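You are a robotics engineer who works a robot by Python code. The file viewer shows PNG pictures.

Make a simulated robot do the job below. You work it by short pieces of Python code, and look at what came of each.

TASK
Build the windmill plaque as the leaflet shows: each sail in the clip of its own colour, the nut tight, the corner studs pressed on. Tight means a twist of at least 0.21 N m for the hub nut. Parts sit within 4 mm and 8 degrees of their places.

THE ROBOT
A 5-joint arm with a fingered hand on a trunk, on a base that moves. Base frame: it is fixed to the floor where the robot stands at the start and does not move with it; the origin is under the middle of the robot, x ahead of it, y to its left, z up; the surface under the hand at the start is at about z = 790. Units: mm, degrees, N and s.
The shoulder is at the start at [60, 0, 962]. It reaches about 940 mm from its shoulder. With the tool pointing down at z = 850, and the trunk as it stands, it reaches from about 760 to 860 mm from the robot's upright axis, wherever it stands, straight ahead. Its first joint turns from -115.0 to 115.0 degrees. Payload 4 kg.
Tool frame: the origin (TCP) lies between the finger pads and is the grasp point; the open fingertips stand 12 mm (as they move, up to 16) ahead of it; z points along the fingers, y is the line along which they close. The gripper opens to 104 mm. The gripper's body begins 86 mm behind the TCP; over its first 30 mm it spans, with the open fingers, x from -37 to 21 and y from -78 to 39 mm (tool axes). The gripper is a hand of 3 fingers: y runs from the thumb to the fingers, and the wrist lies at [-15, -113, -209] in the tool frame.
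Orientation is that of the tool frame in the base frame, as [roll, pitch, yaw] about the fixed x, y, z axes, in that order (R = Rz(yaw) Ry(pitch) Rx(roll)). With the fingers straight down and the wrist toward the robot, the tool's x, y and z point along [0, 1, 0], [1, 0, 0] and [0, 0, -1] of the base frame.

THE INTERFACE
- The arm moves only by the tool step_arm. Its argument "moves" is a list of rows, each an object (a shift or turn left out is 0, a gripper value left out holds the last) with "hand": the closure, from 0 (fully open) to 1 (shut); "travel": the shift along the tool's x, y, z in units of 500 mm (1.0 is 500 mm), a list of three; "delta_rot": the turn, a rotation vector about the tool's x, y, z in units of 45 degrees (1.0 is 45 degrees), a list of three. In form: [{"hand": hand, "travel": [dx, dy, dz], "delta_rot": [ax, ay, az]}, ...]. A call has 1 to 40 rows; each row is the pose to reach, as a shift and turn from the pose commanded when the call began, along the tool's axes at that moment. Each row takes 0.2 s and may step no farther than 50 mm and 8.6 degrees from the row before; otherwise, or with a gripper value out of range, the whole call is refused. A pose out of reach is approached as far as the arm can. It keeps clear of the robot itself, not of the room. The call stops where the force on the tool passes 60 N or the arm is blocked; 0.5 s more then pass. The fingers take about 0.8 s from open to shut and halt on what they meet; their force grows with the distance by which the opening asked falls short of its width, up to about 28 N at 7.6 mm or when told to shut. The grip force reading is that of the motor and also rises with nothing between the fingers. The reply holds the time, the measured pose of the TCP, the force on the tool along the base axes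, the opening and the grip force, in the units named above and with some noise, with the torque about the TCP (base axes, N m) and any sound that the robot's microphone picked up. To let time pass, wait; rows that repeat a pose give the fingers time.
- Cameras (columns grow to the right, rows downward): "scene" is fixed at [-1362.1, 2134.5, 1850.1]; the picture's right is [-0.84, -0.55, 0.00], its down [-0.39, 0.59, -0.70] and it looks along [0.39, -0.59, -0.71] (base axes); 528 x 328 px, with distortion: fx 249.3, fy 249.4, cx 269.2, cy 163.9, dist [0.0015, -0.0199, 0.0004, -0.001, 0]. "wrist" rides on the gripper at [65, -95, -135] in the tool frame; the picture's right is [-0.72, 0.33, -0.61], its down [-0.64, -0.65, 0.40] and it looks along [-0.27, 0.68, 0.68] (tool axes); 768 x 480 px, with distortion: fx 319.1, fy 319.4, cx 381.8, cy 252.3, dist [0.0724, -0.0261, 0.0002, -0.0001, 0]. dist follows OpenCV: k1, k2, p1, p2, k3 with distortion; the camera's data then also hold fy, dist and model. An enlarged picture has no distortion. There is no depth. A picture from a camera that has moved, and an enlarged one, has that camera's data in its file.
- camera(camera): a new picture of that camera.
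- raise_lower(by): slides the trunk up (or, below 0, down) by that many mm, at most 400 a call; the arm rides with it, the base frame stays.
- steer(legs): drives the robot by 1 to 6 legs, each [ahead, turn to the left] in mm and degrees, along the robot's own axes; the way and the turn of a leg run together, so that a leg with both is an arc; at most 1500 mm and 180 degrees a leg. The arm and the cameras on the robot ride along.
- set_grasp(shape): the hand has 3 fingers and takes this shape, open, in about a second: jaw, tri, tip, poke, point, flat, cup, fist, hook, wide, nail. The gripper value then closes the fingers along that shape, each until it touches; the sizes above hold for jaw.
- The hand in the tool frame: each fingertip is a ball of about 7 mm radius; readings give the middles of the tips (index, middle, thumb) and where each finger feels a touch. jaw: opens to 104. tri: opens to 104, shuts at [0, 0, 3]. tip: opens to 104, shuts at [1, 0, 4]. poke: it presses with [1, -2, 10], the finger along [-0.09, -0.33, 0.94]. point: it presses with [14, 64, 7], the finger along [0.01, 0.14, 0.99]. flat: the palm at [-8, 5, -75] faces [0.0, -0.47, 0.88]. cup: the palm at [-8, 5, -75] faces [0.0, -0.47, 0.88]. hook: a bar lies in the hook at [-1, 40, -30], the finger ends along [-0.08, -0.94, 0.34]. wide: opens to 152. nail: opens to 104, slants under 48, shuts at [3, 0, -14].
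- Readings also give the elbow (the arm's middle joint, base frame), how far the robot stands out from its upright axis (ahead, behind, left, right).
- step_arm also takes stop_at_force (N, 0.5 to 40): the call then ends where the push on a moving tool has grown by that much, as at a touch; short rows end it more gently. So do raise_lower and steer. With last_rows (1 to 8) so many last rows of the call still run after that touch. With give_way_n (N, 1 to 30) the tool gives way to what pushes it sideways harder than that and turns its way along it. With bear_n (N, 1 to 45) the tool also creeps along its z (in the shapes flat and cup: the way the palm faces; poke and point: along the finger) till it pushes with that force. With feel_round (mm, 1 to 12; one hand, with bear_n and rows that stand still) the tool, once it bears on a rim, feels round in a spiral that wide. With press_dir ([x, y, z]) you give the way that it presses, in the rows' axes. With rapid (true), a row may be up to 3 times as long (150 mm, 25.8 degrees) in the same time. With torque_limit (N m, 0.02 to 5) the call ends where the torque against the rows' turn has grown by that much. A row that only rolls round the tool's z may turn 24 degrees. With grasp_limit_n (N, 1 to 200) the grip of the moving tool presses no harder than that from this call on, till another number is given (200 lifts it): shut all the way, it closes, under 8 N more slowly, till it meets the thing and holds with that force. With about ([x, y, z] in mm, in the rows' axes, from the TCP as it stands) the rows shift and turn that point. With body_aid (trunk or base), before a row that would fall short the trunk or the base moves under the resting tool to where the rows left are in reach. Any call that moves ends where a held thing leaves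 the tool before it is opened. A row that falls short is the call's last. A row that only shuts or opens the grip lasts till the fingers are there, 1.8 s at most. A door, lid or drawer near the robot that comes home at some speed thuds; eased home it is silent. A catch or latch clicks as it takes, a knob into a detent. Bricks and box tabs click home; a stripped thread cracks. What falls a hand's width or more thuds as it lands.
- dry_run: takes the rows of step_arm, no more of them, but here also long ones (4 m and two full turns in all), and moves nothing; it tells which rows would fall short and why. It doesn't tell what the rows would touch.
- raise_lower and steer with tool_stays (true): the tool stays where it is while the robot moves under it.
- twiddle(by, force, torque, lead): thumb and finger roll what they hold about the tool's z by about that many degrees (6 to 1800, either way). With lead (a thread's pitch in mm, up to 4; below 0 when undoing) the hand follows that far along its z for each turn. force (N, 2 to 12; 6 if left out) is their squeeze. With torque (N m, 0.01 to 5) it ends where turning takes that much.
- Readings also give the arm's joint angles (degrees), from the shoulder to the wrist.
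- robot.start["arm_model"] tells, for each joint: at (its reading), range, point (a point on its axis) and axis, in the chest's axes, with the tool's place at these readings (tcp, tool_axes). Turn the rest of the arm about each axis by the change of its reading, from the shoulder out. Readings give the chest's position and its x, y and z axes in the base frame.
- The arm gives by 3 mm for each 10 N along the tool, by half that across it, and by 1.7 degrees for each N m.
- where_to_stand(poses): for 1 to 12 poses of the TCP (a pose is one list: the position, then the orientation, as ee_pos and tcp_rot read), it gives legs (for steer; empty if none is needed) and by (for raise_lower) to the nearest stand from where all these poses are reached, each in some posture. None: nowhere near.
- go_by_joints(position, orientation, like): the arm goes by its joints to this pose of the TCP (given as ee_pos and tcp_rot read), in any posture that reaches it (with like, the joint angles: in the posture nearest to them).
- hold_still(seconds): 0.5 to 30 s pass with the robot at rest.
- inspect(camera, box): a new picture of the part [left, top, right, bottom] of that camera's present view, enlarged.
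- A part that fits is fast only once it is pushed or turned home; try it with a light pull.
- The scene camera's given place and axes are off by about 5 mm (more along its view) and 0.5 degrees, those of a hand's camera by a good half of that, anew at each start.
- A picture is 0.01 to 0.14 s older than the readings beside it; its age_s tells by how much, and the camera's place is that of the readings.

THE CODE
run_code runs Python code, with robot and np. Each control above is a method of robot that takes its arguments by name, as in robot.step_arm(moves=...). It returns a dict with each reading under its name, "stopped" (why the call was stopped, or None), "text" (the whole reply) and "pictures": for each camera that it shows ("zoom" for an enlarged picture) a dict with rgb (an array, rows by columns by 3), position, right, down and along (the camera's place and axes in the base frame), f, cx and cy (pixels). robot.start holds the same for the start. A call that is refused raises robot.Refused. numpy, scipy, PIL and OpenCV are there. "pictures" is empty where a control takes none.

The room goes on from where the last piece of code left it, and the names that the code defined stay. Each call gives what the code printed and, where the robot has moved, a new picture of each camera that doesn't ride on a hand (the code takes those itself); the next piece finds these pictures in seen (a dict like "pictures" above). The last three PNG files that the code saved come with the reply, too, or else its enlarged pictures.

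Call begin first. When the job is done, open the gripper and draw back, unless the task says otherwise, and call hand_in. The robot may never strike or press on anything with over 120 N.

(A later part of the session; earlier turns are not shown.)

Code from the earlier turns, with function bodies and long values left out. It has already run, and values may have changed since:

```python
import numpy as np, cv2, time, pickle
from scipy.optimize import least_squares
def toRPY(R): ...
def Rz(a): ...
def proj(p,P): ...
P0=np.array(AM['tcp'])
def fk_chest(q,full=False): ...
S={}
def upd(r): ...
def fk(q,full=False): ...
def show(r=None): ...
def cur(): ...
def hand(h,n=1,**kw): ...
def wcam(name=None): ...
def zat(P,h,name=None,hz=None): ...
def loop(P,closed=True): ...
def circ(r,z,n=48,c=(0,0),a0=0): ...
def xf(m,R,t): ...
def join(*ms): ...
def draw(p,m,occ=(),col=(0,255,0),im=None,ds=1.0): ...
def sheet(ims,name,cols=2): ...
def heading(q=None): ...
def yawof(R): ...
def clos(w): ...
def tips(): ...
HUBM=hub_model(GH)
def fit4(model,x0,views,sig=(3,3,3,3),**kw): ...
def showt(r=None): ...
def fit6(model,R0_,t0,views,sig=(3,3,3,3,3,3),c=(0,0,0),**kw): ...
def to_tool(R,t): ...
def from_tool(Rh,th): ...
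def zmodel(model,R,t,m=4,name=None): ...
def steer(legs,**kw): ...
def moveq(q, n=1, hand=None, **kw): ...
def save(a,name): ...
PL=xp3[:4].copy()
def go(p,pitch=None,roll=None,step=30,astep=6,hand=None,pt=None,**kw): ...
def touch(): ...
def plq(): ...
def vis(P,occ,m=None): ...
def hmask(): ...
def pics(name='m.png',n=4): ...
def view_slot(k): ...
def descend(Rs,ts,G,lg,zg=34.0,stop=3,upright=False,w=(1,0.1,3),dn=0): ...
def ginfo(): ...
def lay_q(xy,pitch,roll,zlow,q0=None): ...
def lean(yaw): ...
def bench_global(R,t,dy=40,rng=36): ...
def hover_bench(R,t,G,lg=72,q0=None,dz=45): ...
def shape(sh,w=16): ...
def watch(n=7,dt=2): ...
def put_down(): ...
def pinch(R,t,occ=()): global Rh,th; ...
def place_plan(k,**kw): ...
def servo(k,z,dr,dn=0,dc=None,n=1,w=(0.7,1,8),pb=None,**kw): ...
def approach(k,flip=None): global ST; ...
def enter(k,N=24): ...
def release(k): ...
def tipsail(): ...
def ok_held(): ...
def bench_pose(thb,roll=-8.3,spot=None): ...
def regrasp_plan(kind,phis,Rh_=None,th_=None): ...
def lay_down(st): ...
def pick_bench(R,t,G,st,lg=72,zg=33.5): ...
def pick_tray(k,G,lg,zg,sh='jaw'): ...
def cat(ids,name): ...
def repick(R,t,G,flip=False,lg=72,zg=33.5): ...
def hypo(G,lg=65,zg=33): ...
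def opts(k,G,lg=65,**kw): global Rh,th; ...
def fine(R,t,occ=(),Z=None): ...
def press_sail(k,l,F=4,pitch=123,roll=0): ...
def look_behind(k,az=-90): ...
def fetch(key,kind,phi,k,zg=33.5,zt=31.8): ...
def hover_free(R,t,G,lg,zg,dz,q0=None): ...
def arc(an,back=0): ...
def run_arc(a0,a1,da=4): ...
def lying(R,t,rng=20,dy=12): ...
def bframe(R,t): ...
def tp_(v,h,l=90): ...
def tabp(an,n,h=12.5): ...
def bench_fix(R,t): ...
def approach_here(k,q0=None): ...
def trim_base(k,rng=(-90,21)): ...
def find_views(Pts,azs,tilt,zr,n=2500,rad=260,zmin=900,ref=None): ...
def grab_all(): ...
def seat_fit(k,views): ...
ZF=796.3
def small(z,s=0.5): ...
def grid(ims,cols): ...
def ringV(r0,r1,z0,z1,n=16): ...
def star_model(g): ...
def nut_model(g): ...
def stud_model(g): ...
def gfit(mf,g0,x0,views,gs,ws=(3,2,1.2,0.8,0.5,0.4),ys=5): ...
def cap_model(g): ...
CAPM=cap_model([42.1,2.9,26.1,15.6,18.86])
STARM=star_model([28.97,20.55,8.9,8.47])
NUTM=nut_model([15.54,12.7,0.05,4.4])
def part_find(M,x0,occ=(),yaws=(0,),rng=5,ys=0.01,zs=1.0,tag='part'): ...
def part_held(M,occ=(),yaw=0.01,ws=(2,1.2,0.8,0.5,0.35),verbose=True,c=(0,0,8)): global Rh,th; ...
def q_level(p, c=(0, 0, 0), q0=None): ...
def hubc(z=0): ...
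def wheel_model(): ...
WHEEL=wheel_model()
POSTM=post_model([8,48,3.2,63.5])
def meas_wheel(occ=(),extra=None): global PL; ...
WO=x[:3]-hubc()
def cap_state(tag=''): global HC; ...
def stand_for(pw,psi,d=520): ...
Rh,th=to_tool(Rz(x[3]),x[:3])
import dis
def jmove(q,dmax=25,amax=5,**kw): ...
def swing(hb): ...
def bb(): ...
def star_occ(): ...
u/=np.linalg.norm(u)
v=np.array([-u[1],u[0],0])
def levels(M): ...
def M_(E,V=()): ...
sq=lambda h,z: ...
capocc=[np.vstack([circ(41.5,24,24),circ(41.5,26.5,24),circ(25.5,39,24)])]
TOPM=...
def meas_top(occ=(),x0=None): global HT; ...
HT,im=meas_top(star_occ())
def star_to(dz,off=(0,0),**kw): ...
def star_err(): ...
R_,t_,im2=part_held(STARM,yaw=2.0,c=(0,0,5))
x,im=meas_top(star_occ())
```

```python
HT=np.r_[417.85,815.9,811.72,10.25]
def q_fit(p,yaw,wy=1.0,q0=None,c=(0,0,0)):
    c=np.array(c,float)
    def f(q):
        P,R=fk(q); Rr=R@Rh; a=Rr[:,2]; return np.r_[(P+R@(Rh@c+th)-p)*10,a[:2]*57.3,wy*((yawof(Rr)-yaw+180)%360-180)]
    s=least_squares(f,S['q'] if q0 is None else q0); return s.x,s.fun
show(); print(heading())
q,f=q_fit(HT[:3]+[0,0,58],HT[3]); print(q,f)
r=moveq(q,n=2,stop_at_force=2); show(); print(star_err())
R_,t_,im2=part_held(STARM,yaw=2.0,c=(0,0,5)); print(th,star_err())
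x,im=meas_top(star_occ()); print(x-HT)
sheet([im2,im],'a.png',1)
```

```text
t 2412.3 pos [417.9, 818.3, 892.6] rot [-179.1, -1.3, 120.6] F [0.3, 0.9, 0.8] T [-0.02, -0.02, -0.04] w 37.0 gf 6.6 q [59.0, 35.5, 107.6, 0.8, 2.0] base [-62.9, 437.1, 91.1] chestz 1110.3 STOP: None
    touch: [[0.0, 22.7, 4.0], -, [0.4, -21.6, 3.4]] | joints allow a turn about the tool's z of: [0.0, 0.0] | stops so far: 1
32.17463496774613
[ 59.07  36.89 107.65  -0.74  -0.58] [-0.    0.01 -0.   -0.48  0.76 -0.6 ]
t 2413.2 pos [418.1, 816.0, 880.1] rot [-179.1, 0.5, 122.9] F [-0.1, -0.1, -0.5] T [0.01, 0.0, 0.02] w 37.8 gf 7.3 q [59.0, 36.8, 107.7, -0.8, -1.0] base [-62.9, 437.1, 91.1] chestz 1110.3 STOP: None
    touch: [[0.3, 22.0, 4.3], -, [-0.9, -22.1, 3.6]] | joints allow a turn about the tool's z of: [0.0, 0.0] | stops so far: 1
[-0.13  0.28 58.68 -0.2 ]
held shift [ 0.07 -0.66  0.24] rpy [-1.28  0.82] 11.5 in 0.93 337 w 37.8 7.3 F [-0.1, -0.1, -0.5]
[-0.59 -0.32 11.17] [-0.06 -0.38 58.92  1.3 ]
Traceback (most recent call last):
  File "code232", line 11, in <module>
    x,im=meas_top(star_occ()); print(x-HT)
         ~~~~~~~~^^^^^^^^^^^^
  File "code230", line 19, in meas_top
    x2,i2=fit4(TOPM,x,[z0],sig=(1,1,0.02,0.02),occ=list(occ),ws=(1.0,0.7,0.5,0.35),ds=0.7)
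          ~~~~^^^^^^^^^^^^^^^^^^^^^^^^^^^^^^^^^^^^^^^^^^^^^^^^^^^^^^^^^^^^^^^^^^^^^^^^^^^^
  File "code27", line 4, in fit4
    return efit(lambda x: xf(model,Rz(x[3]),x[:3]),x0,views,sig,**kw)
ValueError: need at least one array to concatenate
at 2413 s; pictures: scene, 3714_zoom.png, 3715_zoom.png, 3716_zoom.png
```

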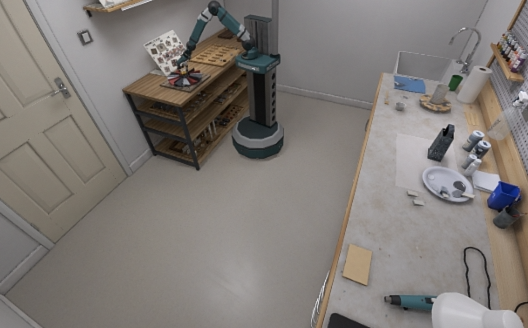

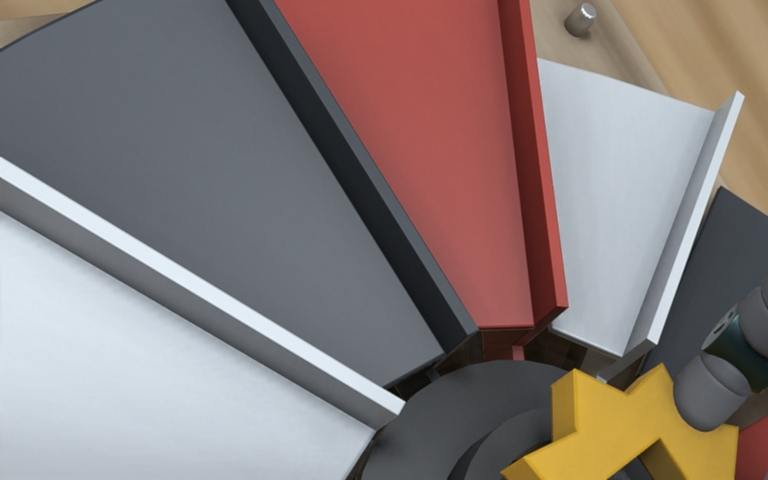

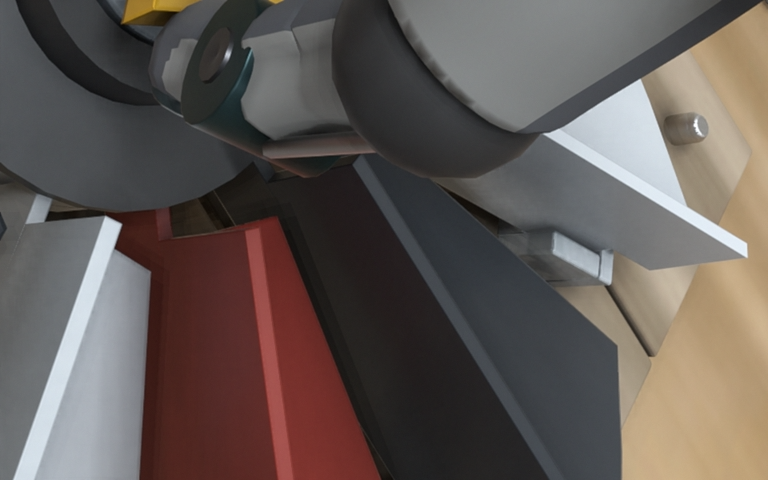

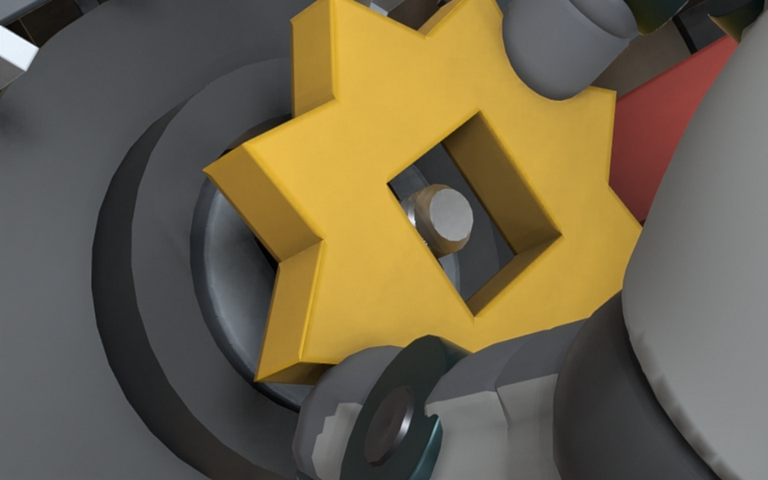

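```python
def star_occ():
    R,t=from_tool(Rh,th); return xf(STARM,R,t)['V']
q,f=q_fit(HT[:3]+[0,0,51],HT[3]); print(q,f)
r=moveq(q,n=2,stop_at_force=2); show(); print(star_err())
R_,t_,im2=part_held(STARM,yaw=2.0,c=(0,0,5)); print(th,star_err())
x,im=meas_top(star_occ()); print(x-HT)
sheet([im2,im],'a.png',1)
```

```text
[ 59.08  37.63 108.64  -3.8    0.52] [ 0.   -0.   -0.    0.01 -0.01  0.01]
t 2414.1 pos [417.9, 815.8, 873.4] rot [179.3, -0.4, 121.5] F [0.6, 0.0, 0.3] T [0.0, 0.0, -0.02] w 37.6 gf 6.8 q [59.1, 37.6, 108.9, -4.2, 0.7] base [-62.9, 437.1, 91.1] chestz 1110.3 STOP: None
    touch: [[-0.4, 22.3, 3.4], -, [-1.2, -20.8, 2.7]] | joints allow a turn about the tool's z of: [0.0, 0.0] | stops so far: 1
[-0.46 -0.39 50.71 -0.15]
held shift [-0.    0.08 -0.11] rpy [ 0.36 -0.44] 10.0 in 0.94 335 w 37.6 6.8 F [0.6, 0.0, 0.3]
[-0.52 -0.28 11.28] [-0.46 -0.31 50.6  -0.29]
top [418.24 816.5  812.18  10.3 ] 0.76 1571 | post [417.8  816.2  812.18  10.3 ] 0.83 51
[-0.05  0.3   0.46  0.05]
at 2414 s; pictures: scene, v0185_a.png
```

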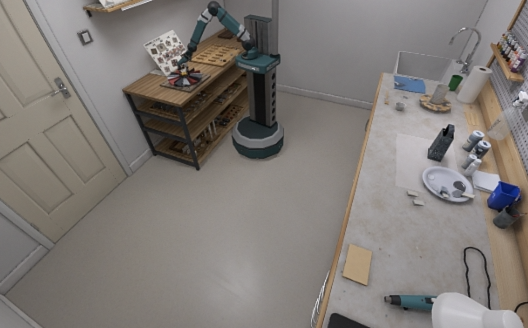

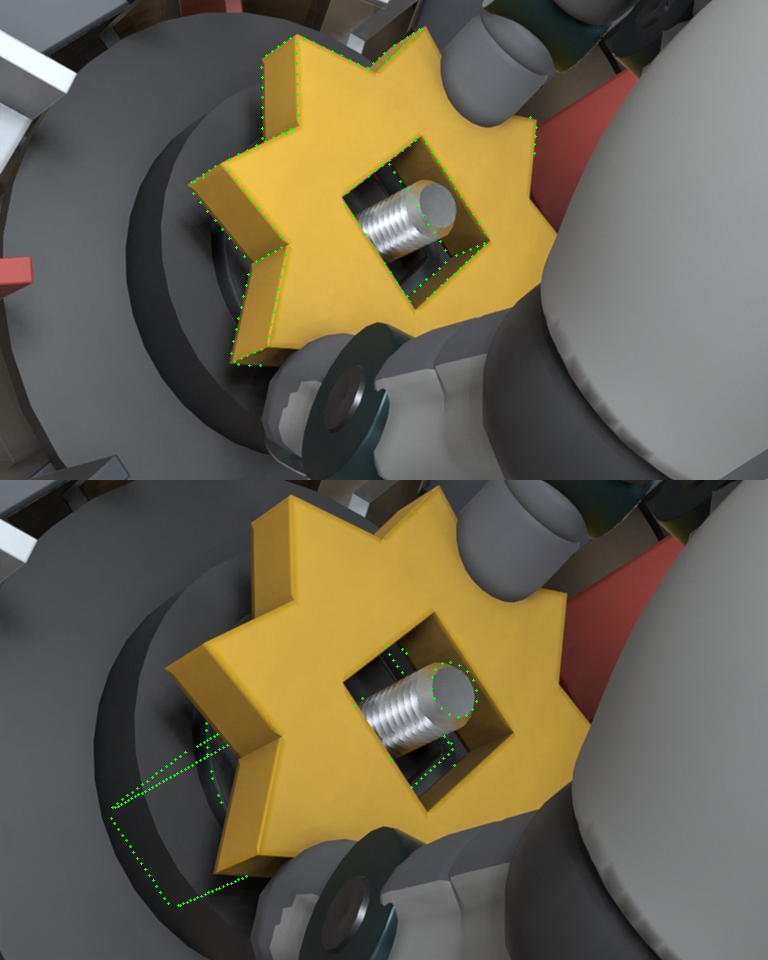

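```python
HT=np.r_[418.0,816.3,812.1,10.3]
for dz in (48.8,45,41.5):
    q,f=q_fit(HT[:3]+[0,0,dz],HT[3])
    r=moveq(q,n=2,stop_at_force=2); show(); print(star_err())
    if r['stopped']: break
R_,t_,im2=part_held(STARM,yaw=2.0,c=(0,0,5)); print(th,star_err())
save(im2,'a.png')
```

```text
t 2415.0 pos [418.6, 816.7, 871.4] rot [179.9, -0.2, 121.7] F [1.4, -0.6, 0.1] T [-0.03, -0.02, 0.02] w 37.6 gf 6.9 q [59.1, 38.1, 108.0, -3.2, 0.3] base [-62.9, 437.1, 91.1] chestz 1110.3 STOP: None
    touch: [[0.5, 22.7, 4.4], -, [-1.1, -21.5, 3.0]] | joints allow a turn about the tool's z of: [0.0, 0.0] | stops so far: 1
[ 0.94 -0.07 48.42 -0.02]
t 2415.8 pos [417.8, 816.6, 868.3] rot [179.8, -0.2, 121.8] F [0.6, -0.7, 0.0] T [0.01, 0.01, 0.01] w 37.1 gf 6.6 q [59.0, 38.3, 108.3, -3.7, 0.4] base [-62.9, 437.1, 91.1] chestz 1110.3 STOP: None
    touch: [[0.4, 22.3, 3.9], -, [0.4, -21.4, 3.2]] | joints allow a turn about the tool's z of: [0.0, 0.0] | stops so far: 1
[-0.95  0.03 45.62 -0.  ]
t 2416.6 pos [419.2, 816.4, 864.2] rot [179.9, -0.2, 121.8] F [0.6, -1.1, 0.6] T [0.0, 0.0, 0.03] w 37.0 gf 6.9 q [59.0, 39.0, 107.9, -4.0, 0.3] base [-62.9, 437.1, 91.1] chestz 1110.3 STOP: None
    touch: [[0.3, 22.2, 4.0], -, [0.1, -21.8, 3.7]] | joints allow a turn about the tool's z of: [0.0, 0.0] | stops so far: 1
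[ 0.48  0.63 41.51  0.07]
held shift [ 0.17 -0.55  0.09] rpy [-5.46 -2.3 ] 9.4 in 0.9 329 w 37.0 6.9 F [0.6, -1.1, 0.6]
[-1.07 -0.43 11.18] [ 0.65  0.09 41.6  -0.94]
at 2417 s; pictures: scene, v0186_a.png
```

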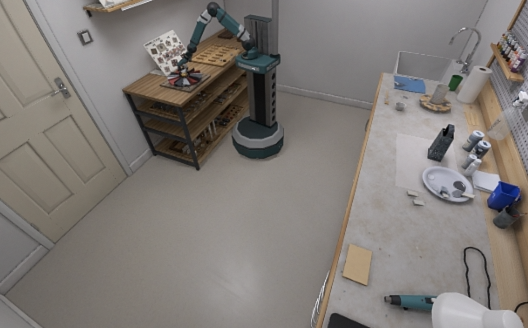

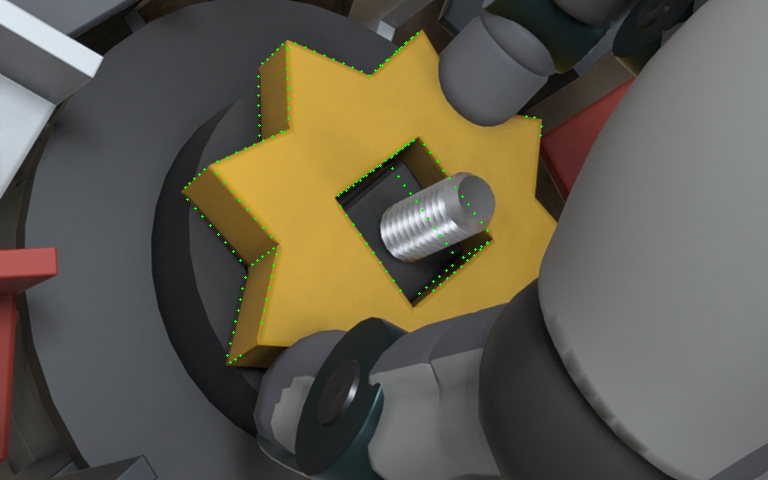

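```python
P,R=cur()
r=go(P+[-0.6,0,-2.3],142.9,0,step=2,stop_at_force=3); show()
R_,t_,im2=part_held(STARM,yaw=2.0,c=(0,0,5)); print(th,star_err())
save(im2,'a.png')
```

```text
t 2417.3 pos [418.9, 815.3, 862.3] rot [179.9, -0.2, 121.7] F [-0.4, -2.3, 1.6] T [-0.01, 0.03, -0.04] w 37.0 gf 7.0 q [59.1, 39.2, 107.9, -4.3, 0.3] base [-62.9, 437.1, 91.1] chestz 1110.3 STOP: None
    touch: [[0.4, 22.1, 3.3], -, [0.5, -21.9, 3.3]] | joints allow a turn about the tool's z of: [0.0, 0.0] | stops so far: 1
held shift [0.03 0.42 0.17] rpy [-1.87 -1.87] 9.4 in 0.88 309 w 37.0 7.0 F [-0.4, -2.3, 1.6]
[-0.73 -0.18 11.01] [ 1.35 -0.28 40.38 -0.89]
at 2417 s; pictures: scene, v0187_a.png
```

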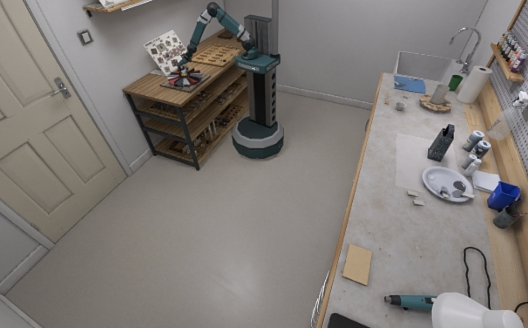

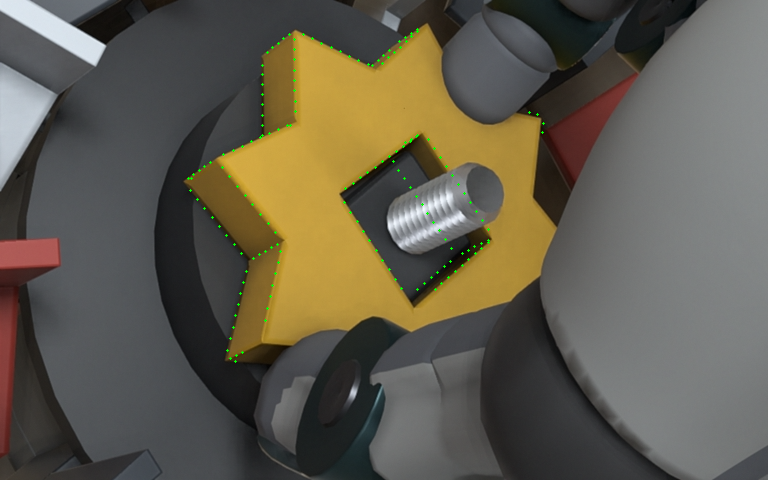

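```python
r=hand(clos(45),3); showt(); print(touch())
P,R=cur()
r=go(P+[0,0,12],142.9,0,step=4,stop_at_force=4); show(); print(touch())
r=go(P+[0,0,42],142.9,0,step=10); 
tg=HT[:3]+u*35-v*18; tg[2]=905
r=go(tg,142.5,0,step=15); show()
so=[np.vstack([circ(20,39.5,16),circ(20,48.4,16)])+HT[:3]]
x,i=meas_wheel(so+[o+HT[:3] for o in capocc]); print(x[:3]-WO,x[3],i['in'])
H0=np.r_[x[:3]-WO,x[3]]
R0,t0=Rz(H0[3]),H0[:3]+[0,0,39.5]
z=zmodel(STARM,R0,t0,m=8)
R1,t1,i=fit6(STARM,R0,t0,[z],sig=(1.5,1.5,1.0,3,3,3),c=(0,0,5),ws=(1.5,1.0,0.6,0.4),ds=0.8,occ=xf(TOPM,R0,H0[:3])['V'])
print(t1-H0[:3],toRPY(Rz(-yawof(R1))@R1)[:2],yawof(R1),i['in'])
save(draw(z,xf(STARM,R1,t1),ds=1.5),'a.png'); c=wcam('b.png')
```

```text
t 2418.8 pos [418.9, 815.7, 862.1] rot [179.9, -0.2, 121.7] F [-0.2, 0.4, 0.1] T [-0.01, 0.0, -0.01] w 45.4 gf 0.0 q [59.0, 39.3, 107.9, -4.3, 0.4] base [-62.9, 437.1, 91.1] chestz 1110.3 STOP: None
    mean force: [0.09, -0.3, 0.11] | joints allow a turn about the tool's z of: [0.0, 0.0] | stops so far: 1
    tips [[0.3, 28.7, 4.8], [-9.9, -3.9, -48.5], [0.3, -29.7, 2.6]]
[]
t 2420.1 pos [418.3, 817.0, 874.4] rot [179.9, 0.2, 122.4] F [-0.4, -0.2, -0.6] T [-0.01, 0.01, -0.02] w 45.5 gf 0.0 q [59.0, 37.7, 108.2, -3.0, -0.3] base [-62.9, 437.1, 91.1] chestz 1110.3 STOP: None
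    joints allow a turn about the tool's z of: [0.0, 0.0] | stops so far: 1
[]
t 2422.4 pos [455.5, 821.2, 902.7] rot [179.6, -0.2, 120.2] F [-0.2, -0.2, 0.0] T [0.03, -0.01, 0.0] w 45.5 gf 0.0 q [60.6, 38.0, 100.9, 3.7, 0.3] base [-62.9, 437.1, 91.1] chestz 1110.3 STOP: None
    joints allow a turn about the tool's z of: [0.0, 0.0] | stops so far: 1
[417.9  816.3  812.32] 10.259106799759076 0.71
[-0.8   0.75 39.  ] [2.24 1.63] 12.112513489434347 0.31
at 2422 s; pictures: scene, v0188_a.png, v0189_b.png
```

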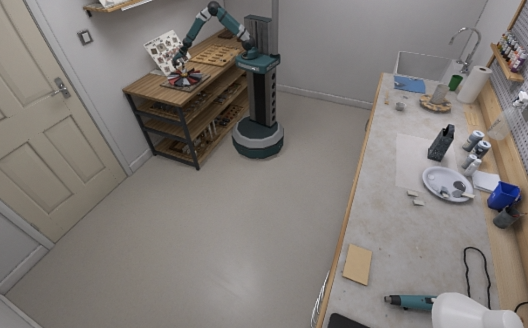

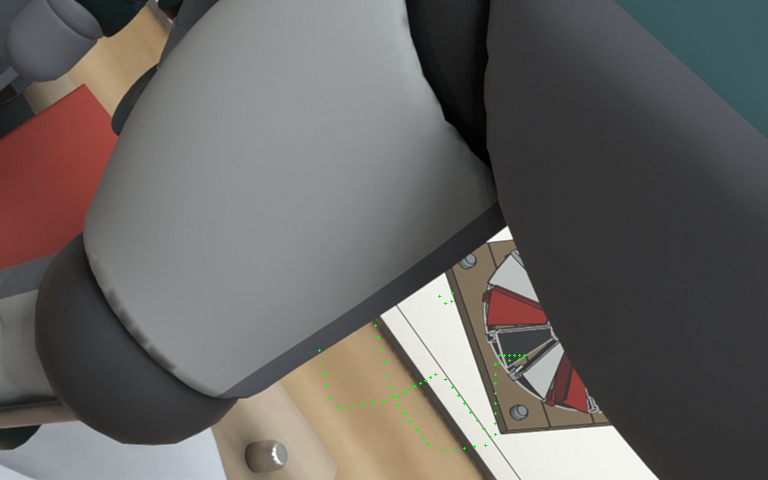

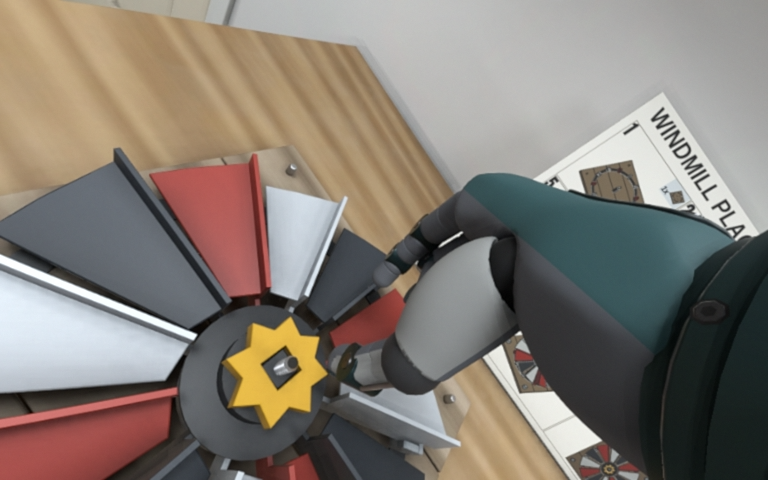

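```python
import types
def names(co):
    s=set(co.co_names)
    for c in co.co_consts:
        if isinstance(c,types.CodeType): s|=names(c)
    return s
fs={k:f for k,f in globals().items() if isinstance(f,types.FunctionType)}
for nm in ['R0','t0','R1','t1','H0','so','u','v','C','tg','tgt','h','sq','M_','x','i','z','q','f','P','R','c','b','a','st','o','r','im','k','n']:
    us=[k for k,f in fs.items() if any(ins.opname=='LOAD_GLOBAL' and ins.argval==nm for co in [f.__code__]+[c for c in f.__code__.co_consts if isinstance(c,types.CodeType)] for ins in dis.get_instructions(co))]
    if us: print(nm,us)
```

```text
R0 ['fk_chest']
at 2422 s; pictures: none, as the robot has not moved
```

```python
am=robot.start['arm_model']; print(am['tool_axes'],am['tcp'])
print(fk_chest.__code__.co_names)
for cand in (np.array(am['tool_axes'],float).T,np.array(am['tool_axes'],float)):
    R0=cand; P_,R_=fk(S['q']); print(P_,cur()[0],S['r']['ee_pos'],toRPY(R_),S['r']['tcp_rot'])
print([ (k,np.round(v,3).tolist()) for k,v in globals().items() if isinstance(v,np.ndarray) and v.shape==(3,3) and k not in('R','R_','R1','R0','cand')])
```

```text
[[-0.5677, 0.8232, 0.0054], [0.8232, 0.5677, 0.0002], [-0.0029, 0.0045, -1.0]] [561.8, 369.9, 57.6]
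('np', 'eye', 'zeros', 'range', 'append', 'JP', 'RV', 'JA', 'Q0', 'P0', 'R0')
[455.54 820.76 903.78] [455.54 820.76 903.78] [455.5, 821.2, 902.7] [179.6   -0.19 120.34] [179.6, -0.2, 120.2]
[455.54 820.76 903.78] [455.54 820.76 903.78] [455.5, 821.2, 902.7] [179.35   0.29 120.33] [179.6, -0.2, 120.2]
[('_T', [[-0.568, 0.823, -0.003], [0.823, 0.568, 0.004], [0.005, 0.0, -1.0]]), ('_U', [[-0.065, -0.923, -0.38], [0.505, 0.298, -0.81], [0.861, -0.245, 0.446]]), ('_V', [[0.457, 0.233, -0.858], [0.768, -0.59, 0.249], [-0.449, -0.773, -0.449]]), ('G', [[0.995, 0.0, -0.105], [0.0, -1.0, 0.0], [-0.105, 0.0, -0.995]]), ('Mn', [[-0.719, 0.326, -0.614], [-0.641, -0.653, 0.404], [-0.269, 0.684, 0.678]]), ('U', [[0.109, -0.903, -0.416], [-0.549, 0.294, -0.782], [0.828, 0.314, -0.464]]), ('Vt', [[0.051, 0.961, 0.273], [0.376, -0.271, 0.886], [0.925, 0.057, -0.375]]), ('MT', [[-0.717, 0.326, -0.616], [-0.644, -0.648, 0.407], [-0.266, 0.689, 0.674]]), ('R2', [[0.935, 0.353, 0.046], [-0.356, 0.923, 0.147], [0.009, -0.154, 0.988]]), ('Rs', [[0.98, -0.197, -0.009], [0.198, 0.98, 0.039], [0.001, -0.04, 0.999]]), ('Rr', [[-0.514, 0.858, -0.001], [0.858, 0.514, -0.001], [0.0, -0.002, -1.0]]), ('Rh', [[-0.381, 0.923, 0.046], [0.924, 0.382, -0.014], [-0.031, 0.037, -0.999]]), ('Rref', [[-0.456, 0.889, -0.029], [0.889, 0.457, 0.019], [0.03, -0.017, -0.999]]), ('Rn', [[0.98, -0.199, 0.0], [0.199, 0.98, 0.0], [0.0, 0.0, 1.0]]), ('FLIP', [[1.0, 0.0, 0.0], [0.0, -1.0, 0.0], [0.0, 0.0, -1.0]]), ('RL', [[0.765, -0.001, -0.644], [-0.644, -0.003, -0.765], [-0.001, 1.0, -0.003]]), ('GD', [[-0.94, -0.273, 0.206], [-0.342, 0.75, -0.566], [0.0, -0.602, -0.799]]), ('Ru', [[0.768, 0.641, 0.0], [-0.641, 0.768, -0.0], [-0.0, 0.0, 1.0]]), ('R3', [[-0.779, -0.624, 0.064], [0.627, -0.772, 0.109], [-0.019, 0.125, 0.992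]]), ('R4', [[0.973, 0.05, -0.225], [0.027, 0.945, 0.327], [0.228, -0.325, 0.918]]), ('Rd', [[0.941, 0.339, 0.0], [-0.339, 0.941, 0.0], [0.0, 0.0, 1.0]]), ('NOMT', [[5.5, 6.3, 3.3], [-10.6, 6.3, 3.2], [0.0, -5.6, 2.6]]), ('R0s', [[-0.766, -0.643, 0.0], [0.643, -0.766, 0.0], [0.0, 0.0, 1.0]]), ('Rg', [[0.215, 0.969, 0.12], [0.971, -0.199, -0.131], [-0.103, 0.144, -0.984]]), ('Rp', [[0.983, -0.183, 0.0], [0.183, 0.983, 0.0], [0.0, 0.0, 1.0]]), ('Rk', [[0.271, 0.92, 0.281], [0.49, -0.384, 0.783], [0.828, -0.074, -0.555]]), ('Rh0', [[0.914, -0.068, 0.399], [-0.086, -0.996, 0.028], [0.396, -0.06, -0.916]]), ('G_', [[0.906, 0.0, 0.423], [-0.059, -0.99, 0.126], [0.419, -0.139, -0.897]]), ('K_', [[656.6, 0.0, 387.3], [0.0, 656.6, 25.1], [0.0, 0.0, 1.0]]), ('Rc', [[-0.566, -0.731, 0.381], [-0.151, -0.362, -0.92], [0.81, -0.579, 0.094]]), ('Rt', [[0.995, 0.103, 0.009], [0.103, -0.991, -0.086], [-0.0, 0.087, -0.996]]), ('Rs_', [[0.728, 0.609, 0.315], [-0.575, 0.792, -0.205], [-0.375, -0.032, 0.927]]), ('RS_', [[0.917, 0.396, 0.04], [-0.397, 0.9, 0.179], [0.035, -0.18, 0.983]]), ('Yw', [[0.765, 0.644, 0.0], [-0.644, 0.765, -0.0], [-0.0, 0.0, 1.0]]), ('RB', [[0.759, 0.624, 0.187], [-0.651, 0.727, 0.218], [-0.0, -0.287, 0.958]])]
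at 2422 s; pictures: none, as the robot has not moved
```

```python
_u,_s,_v=np.linalg.svd(np.array(am['tool_axes'],float).T); R0=_u@_v; R0_BACKUP=R0.copy(); P0_BACKUP=np.array(P0).copy()
upd(robot.hold_still(seconds=0.5)); print(toRPY(fk(S['q'])[1]),S['r']['tcp_rot'],fk(S['q'])[0],S['r']['ee_pos'])
x,i=meas_wheel(so+[o+HT[:3] for o in capocc]); print(x[:3]-WO,x[3],i['in'])
H0=np.r_[x[:3]-WO,x[3]]
Ra,ta=Rz(H0[3]),H0[:3]+[0,0,39.5]
z=zmodel(STARM,Ra,ta,m=8)
Rb,tb,i=fit6(STARM,Ra,ta,[z],sig=(1.5,1.5,1.0,3,3,3),c=(0,0,5),ws=(1.5,1.0,0.6,0.4),ds=0.8,occ=xf(TOPM,Ra,H0[:3])['V'])
print(tb-H0[:3],toRPY(Rz(-yawof(Rb))@Rb)[:2],yawof(Rb),i['in'])
save(draw(z,xf(STARM,Rb,tb),ds=1.5),'a.png')
```

```text
[179.51  -0.19 120.34] [179.5, -0.2, 120.2] [455.65 820.81 903.38] [455.6, 821.1, 902.6]
[417.84 816.47 812.16] 10.23692735484239 0.7
[ 0.53 -0.1  39.08] [ 0.01 -0.21] 8.777292342618239 0.96
at 2423 s; pictures: scene, v0190_a.png
```

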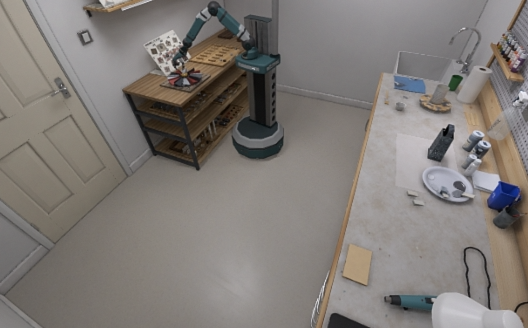

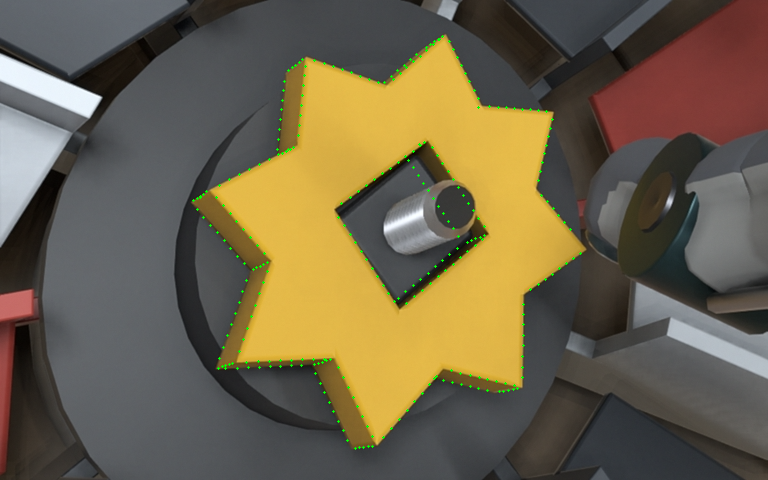

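```python
P,R=cur()
r=go([P[0]-25,P[1]-15,940],142.5,0,step=20); show()
def leg_for(pw,psi):
    # straight leg along the present base heading so that the arm heading to pw is psi (world)
    b=np.array(S['r']['robot x, y, heading'],float); d=np.array([np.cos(np.radians(b[2])),np.sin(np.radians(b[2]))])
    sh=b[:2]+60*d; e=np.array([np.cos(np.radians(psi)),np.sin(np.radians(psi))])
    s,dd=np.linalg.solve(np.c_[d,e],np.array(pw[:2])-sh); return s,dd
s_,d_=leg_for([395.4,318.9],36); print(s_,d_)
steer([[s_,0]]); print(bb()); 
r=go([395.4,318.9,880],143,0,step=20); r=go([395.4+8,318.9+8,858],143,0,step=15); show(); print(heading())
c=wcam('a.png')
XN,im=part_find(NUTM,[395.4,318.9,ZF,19],yaws=(-10,0,10),rng=5,ys=5); save(im,'b.png')
```

```text
t 2423.9 pos [430.8, 805.4, 937.4] rot [179.5, -0.1, 120.2] F [0.2, 1.2, -0.3] T [-0.03, 0.01, -0.01] w 45.5 gf 0.0 q [60.7, 30.3, 107.4, 4.7, 0.2] base [-62.9, 437.1, 91.1] chestz 1110.3 STOP: None
    joints allow a turn about the tool's z of: [0.0, 0.0] | stops so far: 1
-505.04902152651647 555.9292328484291
[-64.16 -59.58  81.5 ]
t 2429.1 pos [400.5, 326.0, 858.7] rot [-180.0, -0.1, 124.9] F [0.1, -0.5, -0.1] T [-0.01, 0.01, 0.03] w 45.5 gf 0.1 q [56.4, 38.3, 110.9, -6.1, 0.2] base [-52.6, -69.8, 91.7] chestz 1111.0 STOP: None
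    joints allow a turn about the tool's z of: [0.0, 0.0] | stops so far: 1
35.21023213877135
part [396.5  319.23 796.37  18.73] 0.93 244
at 2429 s; pictures: scene, v0191_a.png, v0192_b.png
```

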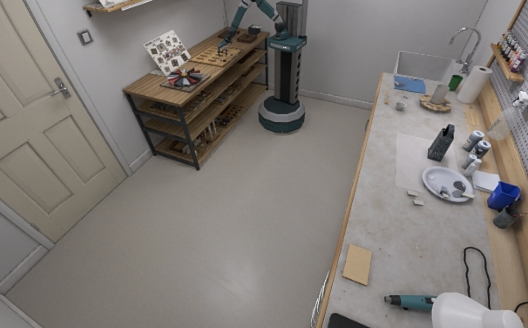

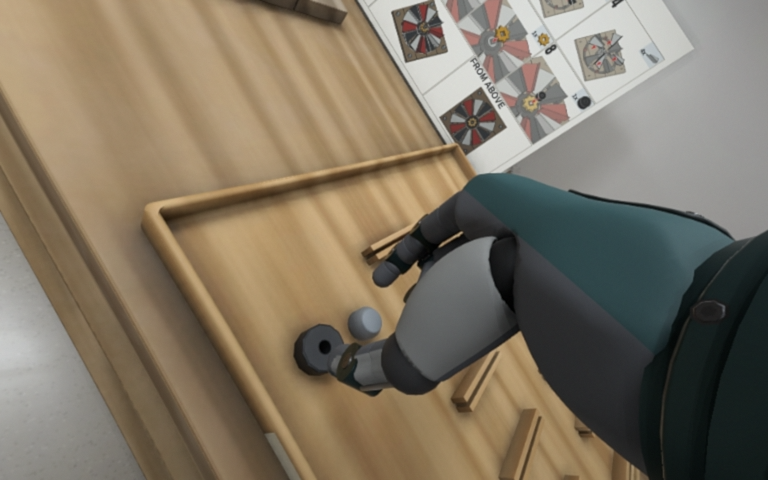

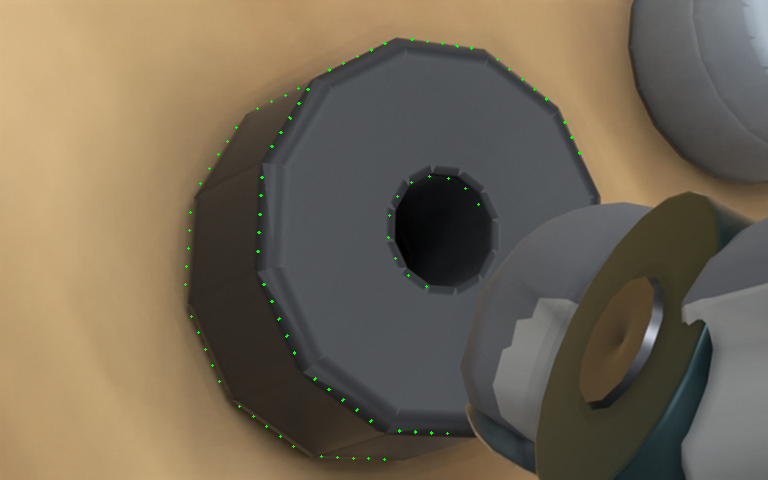

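```python
r=hand(clos(38),3); showt()
N=np.array(XN[:3])
for zz in (835,822):
    r=go([N[0],N[1],zz],143,0,step=10,stop_at_force=3); show()
XN,im=part_find(NUTM,XN,rng=2,ys=3); N=np.array(XN[:3]); print(tips()[[0,2]].mean(0))
r=go([N[0],N[1],815],143,0,step=4,stop_at_force=2.5); show(); print(tips()[[0,2]].mean(0))
r=go([N[0],N[1],809.2],143,0,step=4,stop_at_force=2.5); showt(); print(tips()[[0,2]].ravel(),touch())
XN,im=part_find(NUTM,XN,rng=2,ys=3); save(im,'a.png')
```

```text
t 2430.1 pos [400.2, 325.9, 859.0] rot [179.9, -0.1, 124.9] F [-0.6, -0.3, 0.8] T [0.01, 0.01, -0.02] w 37.4 gf 0.0 q [56.4, 38.2, 111.0, -6.2, 0.2] base [-52.6, -69.8, 91.7] chestz 1111.0 STOP: None
    mean force: [-0.02, 0.07, 0.07] | joints allow a turn about the tool's z of: [0.0, 0.0] | stops so far: 1
    tips [[0.1, 26.1, 3.7], [-9.1, -3.5, -46.9], [-0.2, -27.1, 2.7]]
t 2431.7 pos [398.6, 317.7, 833.0] rot [-180.0, 0.1, 124.8] F [0.1, 0.0, -0.4] T [0.02, -0.01, 0.03] w 37.6 gf 0.1 q [56.9, 41.0, 111.7, -9.7, -0.2] base [-52.6, -69.8, 91.7] chestz 1111.0 STOP: None
    joints allow a turn about the tool's z of: [0.0, 0.0] | stops so far: 1
t 2432.6 pos [395.8, 318.7, 821.0] rot [-180.0, 0.1, 124.8] F [-0.3, -0.2, 0.9] T [-0.03, 0.01, -0.02] w 37.6 gf 0.0 q [56.8, 42.7, 111.7, -11.4, -0.1] base [-52.6, -69.8, 91.7] chestz 1111.0 STOP: None
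    joints allow a turn about the tool's z of: [0.0, 0.0] | stops so far: 1
part [396.7  319.24 797.25  18.75] 0.93 231
[395.65 318.84 818.87]
t 2433.4 pos [398.1, 318.8, 812.1] rot [-180.0, -0.2, 124.5] F [-0.5, -0.1, -0.5] T [0.03, 0.0, 0.03] w 37.6 gf 0.2 q [56.9, 44.0, 111.0, -11.9, 0.3] base [-52.6, -69.8, 91.7] chestz 1111.0 STOP: None
    joints allow a turn about the tool's z of: [0.0, 0.0] | stops so far: 1
[397.3  319.07 811.02]
t 2434.2 pos [398.2, 318.1, 808.2] rot [179.9, -0.2, 124.5] F [0.1, 0.2, 0.9] T [0.05, -0.04, 0.01] w 37.5 gf 0.0 q [56.9, 44.7, 110.8, -12.5, 0.3] base [-52.6, -69.8, 91.7] chestz 1111.0 STOP: None
    touch: [[3.0, 28.5, 11.7], -, -] | joints allow a turn about the tool's z of: [0.0, 0.0] | stops so far: 1
    tips [[0.1, 26.1, 3.7], [-9.1, -3.5, -46.9], [-0.2, -27.1, 2.7]]
[419.42 334.38 805.94 375.74 304.02 806.94] ['touch: [[3.0, 28.5, 11.7], -, -]']
part [398.13 318.9  796.84  18.88] 0.87 174
at 2434 s; pictures: scene, v0193_a.png
```

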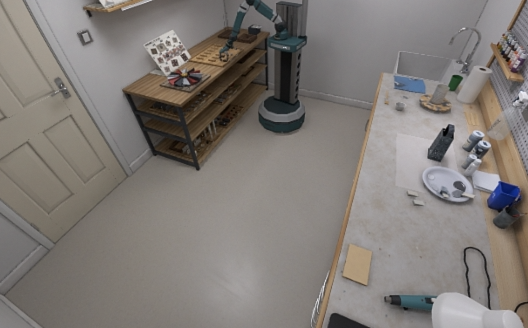

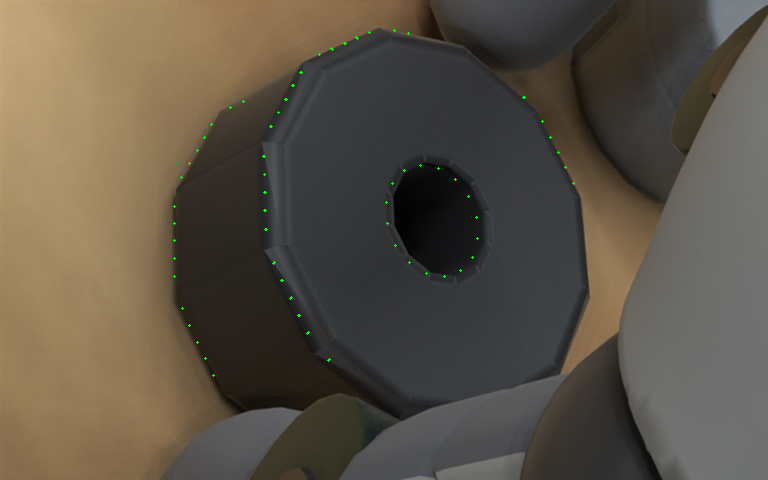

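```python
r=hand(clos(33),2); r=hand(1.0,3,grasp_limit_n=5); showt(); print(touch())
r=hand(1.0,2,grasp_limit_n=8); showt(); print(touch())
XN,im=part_find(NUTM,XN,rng=2,ys=3); Rh,th=to_tool(Rz(XN[3]),XN[:3]); print(th)
P,R=cur()
r=go(P+[0,0,7],143,0,step=3); r=go(P+[0,0,28],143,0,step=8); showt(); print(touch())
R_,t_,im2=part_held(NUTM,yaw=2.0,c=(0,0,8)); print(th, toRPY(Rh))
save(im2,'a.png')
```

```text
t 2436.3 pos [398.2, 317.9, 808.2] rot [179.9, -0.2, 124.5] F [0.4, -0.2, 2.6] T [0.04, 0.0, -0.01] w 27.6 gf 4.9 q [56.9, 44.7, 110.9, -12.5, 0.3] base [-52.6, -69.8, 91.7] chestz 1111.0 STOP: None
    mean force: [-0.29, -0.23, 2.09] | touch: [[1.5, 17.8, 5.5], -, [0.5, -13.2, 3.1]] | joints allow a turn about the tool's z of: [0.0, 0.0] | stops so far: 1
    tips [[-0.1, 22.2, 3.6], [-8.3, -3.9, -51.9], [0.0, -19.3, 3.4]]
['touch: [[1.5, 17.8, 5.5], -, [0.5, -13.2, 3.1]]']
t 2437.2 pos [398.1, 318.0, 808.3] rot [179.9, -0.2, 124.5] F [0.2, -0.3, 1.9] T [0.04, -0.02, -0.03] w 25.8 gf 7.8 q [56.8, 44.7, 110.9, -12.6, 0.3] base [-52.6, -69.8, 91.7] chestz 1111.0 STOP: None
    mean force: [0.34, 0.38, 2.24] | touch: [[0.4, 17.9, 5.0], -, [0.5, -14.6, 2.9]] | joints allow a turn about the tool's z of: [0.0, 0.0] | stops so far: 1
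    tips [[-0.1, 22.0, 3.7], [-7.8, -2.6, -58.2], [0.0, -19.3, 3.4]]
['touch: [[0.4, 17.9, 5.0], -, [0.5, -14.6, 2.9]]']
part [399.41 320.72 797.26  19.43] 0.83 138
[-0.84  2.43 12.06]
t 2439.2 pos [397.0, 319.6, 836.2] rot [179.9, 0.1, 125.1] F [-0.6, 0.0, 0.4] T [0.01, 0.0, -0.03] w 25.9 gf 7.8 q [56.8, 40.6, 111.9, -9.5, -0.3] base [-52.6, -69.8, 91.7] chestz 1111.0 STOP: None
    touch: [[-0.4, 17.0, 3.5], -, [-0.5, -14.3, 2.8]] | joints allow a turn about the tool's z of: [0.0, 0.0] | stops so far: 1
    tips [[-0.1, 22.0, 3.7], [-7.8, -2.6, -58.2], [0.0, -19.3, 3.4]]
['touch: [[-0.4, 17.0, 3.5], -, [-0.5, -14.3, 2.8]]']
held shift [-0.67  0.07 -0.27] rpy [0.37 1.98] 19.6 in 0.91 144 w 25.9 7.8 F [-0.6, 0.0, 0.4]
[-0.41  1.93 12.33] [-179.45   -2.02  105.41]
at 2439 s; pictures: scene, v0194_a.png
```

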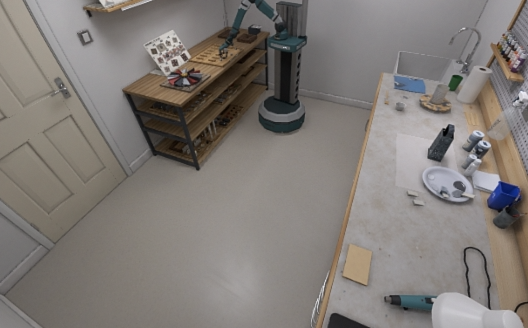

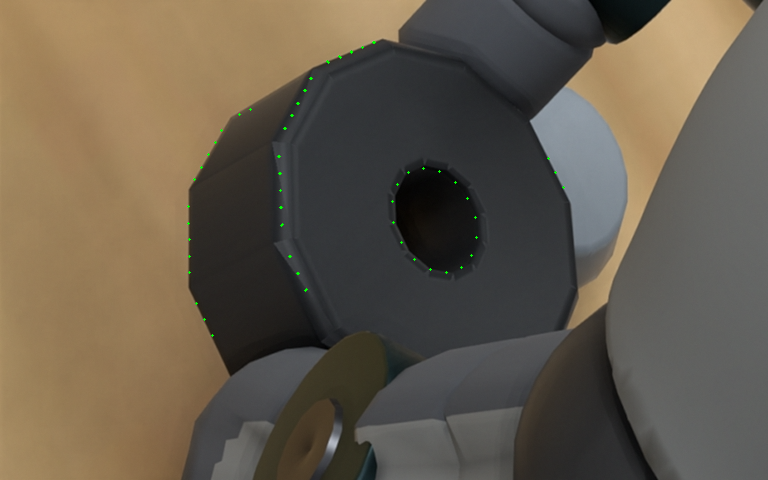

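```python
P,R=cur()
r=go([P[0],P[1],935],143,0,step=20); show()
s_,d_=leg_for(HT[:2],33); print(s_,d_)
steer([[s_,0]]); print(bb(),S['r']['width'],touch())
P,R=cur(); u=R[:,1].copy(); u[2]=0; u/=np.linalg.norm(u); v=np.array([-u[1],u[0],0])
tg=HT[:3]+u*35-v*18; tg[2]=905
for i in range(2): r=go(tg,143,0,step=15)
show()
R_,t_,im2=part_held(NUTM,yaw=2.0,c=(0,0,8)); print(th, toRPY(Rh))
def nut_occ():
    R,t=from_tool(Rh,th); return [np.vstack([circ(16,0,12),circ(16,13,12)])@R.T+t]
STARP=xf(STARM,Rz(-1.45),[0.5,-0.2,39.1])
THR=M_(np.vstack([loop(circ(3.2,63.5,16))]),[np.vstack([circ(3.9,48,16),circ(3.9,62.6,16),circ(3.1,63.4,16)]),np.vstack([sq(7.8,30),sq(7.8,47.5)])])
def meas_top(occ=(),x0=None,thr=True):
    x0=HT if x0 is None else x0; m=hmask(); V=[]; Rp=Rz(x0[3]); tp=x0[:3]
    for c in [(70,0),(-70,0),(0,70),(0,-70)]:
        P=Rp@[c[0],c[1],40]+tp; Pk=np.array([P+[a,b,0] for a in (-25,0,25) for b in (-25,0,25)])+[0,0,8]
        if vis(Pk,list(occ),m).sum()>=3:
            z=zat(P,48,hz=15)
            if z is not None: z['mask']=m; V.append(z)
    z0=zat(tp+[0,0,50],28,hz=16); z0['mask']=m
    W=xf(WHEEL,np.eye(3),WO); W={'E':W['E'],'V':list(W['V'])+capocc}
    T2=join(STARP,THR)
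    x,i=fit4(join(W,T2),x0,V+[z0],sig=(2,2,2,0.3),occ=list(occ),ws=(2,1.2,0.7,0.5),ds=2)
    x2,i2=fit4(T2,x,[z0],sig=(1,1,0.02,0.5),occ=list(occ),ws=(1.0,0.7,0.5,0.35),ds=0.7)
    print('top',x,i['in'],i['n'],'| star',x2,i2['in'],i2['n']); S['z0']=z0
    return np.r_[x2[:3],x[3]],draw(z0,xf(T2,Rz(x2[3]),x2[:3]),list(occ),ds=1.0)
HT,im=meas_top(nut_occ()); sheet([im2,im],'a.png',1)
```

```text
t 2440.7 pos [398.6, 319.2, 932.8] rot [-180.0, 0.0, 124.8] F [-0.2, -0.3, 0.1] T [0.03, 0.0, -0.02] w 25.9 gf 7.9 q [56.8, 28.0, 112.5, 2.5, 0.1] base [-52.6, -69.8, 91.7] chestz 1111.0 STOP: None
    touch: [[0.7, 17.6, 3.9], -, [0.9, -14.3, 2.8]] | joints allow a turn about the tool's z of: [0.0, 0.0] | stops so far: 1
509.7628056610986 581.2803514229006
[ 11.57 440.41  80.8 ] 25.9 ['touch: [[0.0, 16.9, 4.2], -, [-0.2, -14.6, 3.8]]']
t 2445.5 pos [456.8, 820.9, 905.3] rot [179.8, 0.0, 120.3] F [0.7, 0.0, -0.9] T [0.0, -0.01, -0.03] w 25.9 gf 8.3 q [60.8, 37.6, 101.1, 4.1, -0.1] base [-66.6, 435.5, 91.0] chestz 1110.2 STOP: None
    touch: [[-0.4, 16.0, 4.9], -, [1.9, -14.0, 3.0]] | joints allow a turn about the tool's z of: [0.0, 0.0] | stops so far: 1
held shift [-0.18 -0.11  0.24] rpy [0.34 2.12] 14.7 in 0.95 146 w 25.9 8.3 F [0.7, 0.0, -0.9]
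[-0.41  1.71 12.09] [-179.66   -2.32  105.68]
top [419.55 815.57 812.33  10.21] 0.77 2492 | star [419.57 815.57 812.33  10.17] 0.95 639
at 2446 s; pictures: scene, v0195_a.png
```

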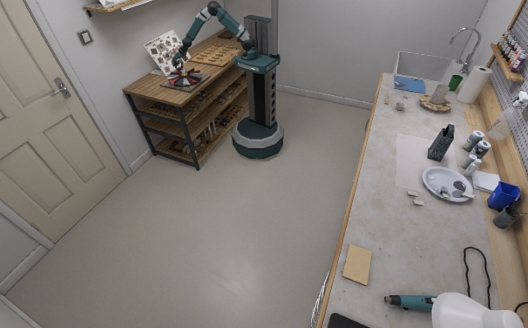

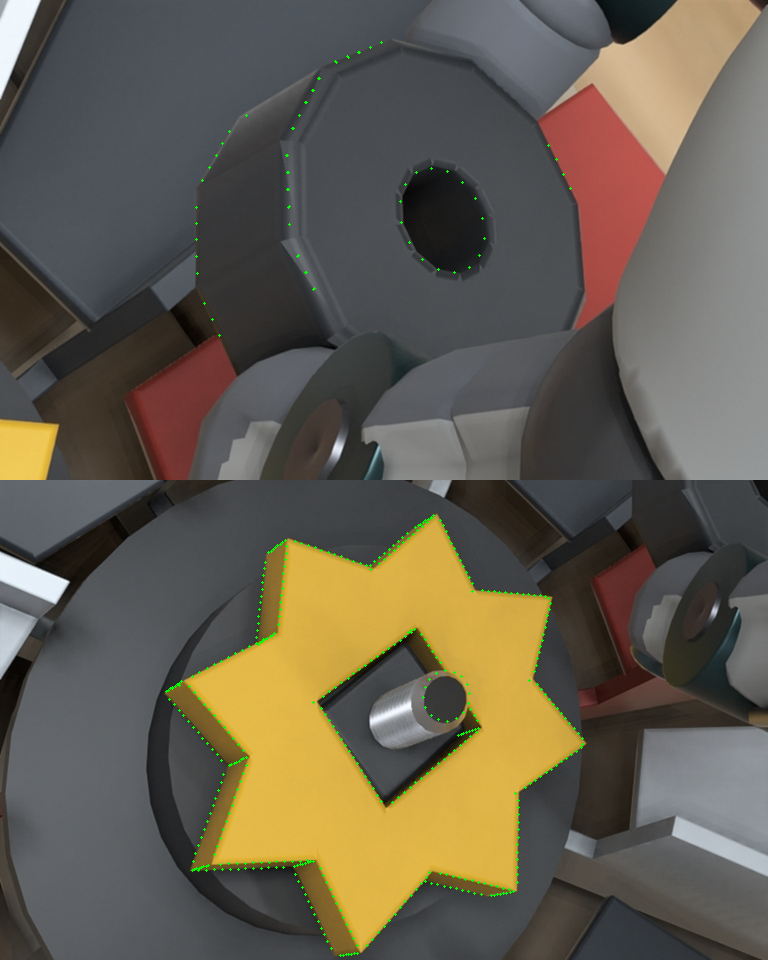

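```python
z=zat(HT[:3]+[0,0,56],7,'a.png',hz=8)
cpos=np.array(z['position']); d=cpos[:2]-HT[:2]; a0=np.arctan2(d[1],d[0])
from scipy.ndimage import map_coordinates
g=z['rgb'].astype(float).mean(2)
zs=np.arange(49,61.5,0.02); prof=[]
for da in np.radians(np.arange(-40,41,10)):
    Pn=np.c_[HT[0]+4*np.cos(a0+da)+0*zs,HT[1]+4*np.sin(a0+da)+0*zs,HT[2]+zs]; uv=proj(z,Pn)
    s=map_coordinates(g,[uv[:,1],uv[:,0]],order=1); s=s-np.polyval(np.polyfit(zs,s,4),zs)
    ps=np.arange(0.6,2.6,0.01); A=[np.sum(s*np.exp(-2j*np.pi*zs/p)) for p in ps]; k_=np.argmax(np.abs(A)); print(round(np.degrees(da)),ps[k_],round(abs(A[k_])/len(zs),2),round(np.degrees(np.angle(np.sum(s*np.exp(-2j*np.pi*(zs-55)/1.25))))))
def nut_to(dz,off=(0,0),pitch=143,n=1,**kw):
    p=np.r_[HT[:2]+np.array(off),HT[2]+dz]
    def f(q):
        P,R=fk(q); return np.r_[(P+R@th-p),R[:2,2]*57.3]
    q=least_squares(f,S['q']).x; return moveq(q,n=n,**kw)
def nut_err():
    R,t=from_tool(Rh,th); return np.r_[t[:2]-HT[:2],t[2]-HT[2]]
nut_to(78,n=3); print(nut_err()); nut_to(68,n=2); print(nut_err())
R_,t_,im2=part_held(NUTM,yaw=2.0,c=(0,0,8)); print(th, toRPY(Rh))
x,im=meas_top(nut_occ()); print(x-HT); HT=x; print(nut_err()); sheet([im2,im],'b.png',1)
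```

```text
-40 1.2400000000000007 8.27 -34
-30 1.2400000000000007 7.54 22
-20 1.2400000000000007 4.0 134
-10 1.2700000000000005 0.46 87
0 1.2800000000000007 1.97 -162
10 1.2500000000000004 9.38 -126
20 1.2500000000000004 5.21 -68
30 1.2000000000000006 1.15 144
40 1.2800000000000007 1.62 -90
[-0.46 -0.59 76.3 ]
[-0.12  1.69 68.75]
held shift [-0.1   0.02  0.12] rpy [0.55 2.21] 15.8 in 0.92 146 w 25.9 8.4 F [-0.2, -0.2, -0.2]
[-0.34  1.64 11.97] [-179.48   -2.29  106.18]
top [418.74 815.84 811.38  10.27] 0.78 1976 | star [418.95 815.82 811.39  10.29] 0.89 371
[-0.61  0.25 -0.95  0.06]
[ 0.39  1.46 69.82]
at 2447 s; pictures: scene, v0196_a.png, v0197_b.png
```

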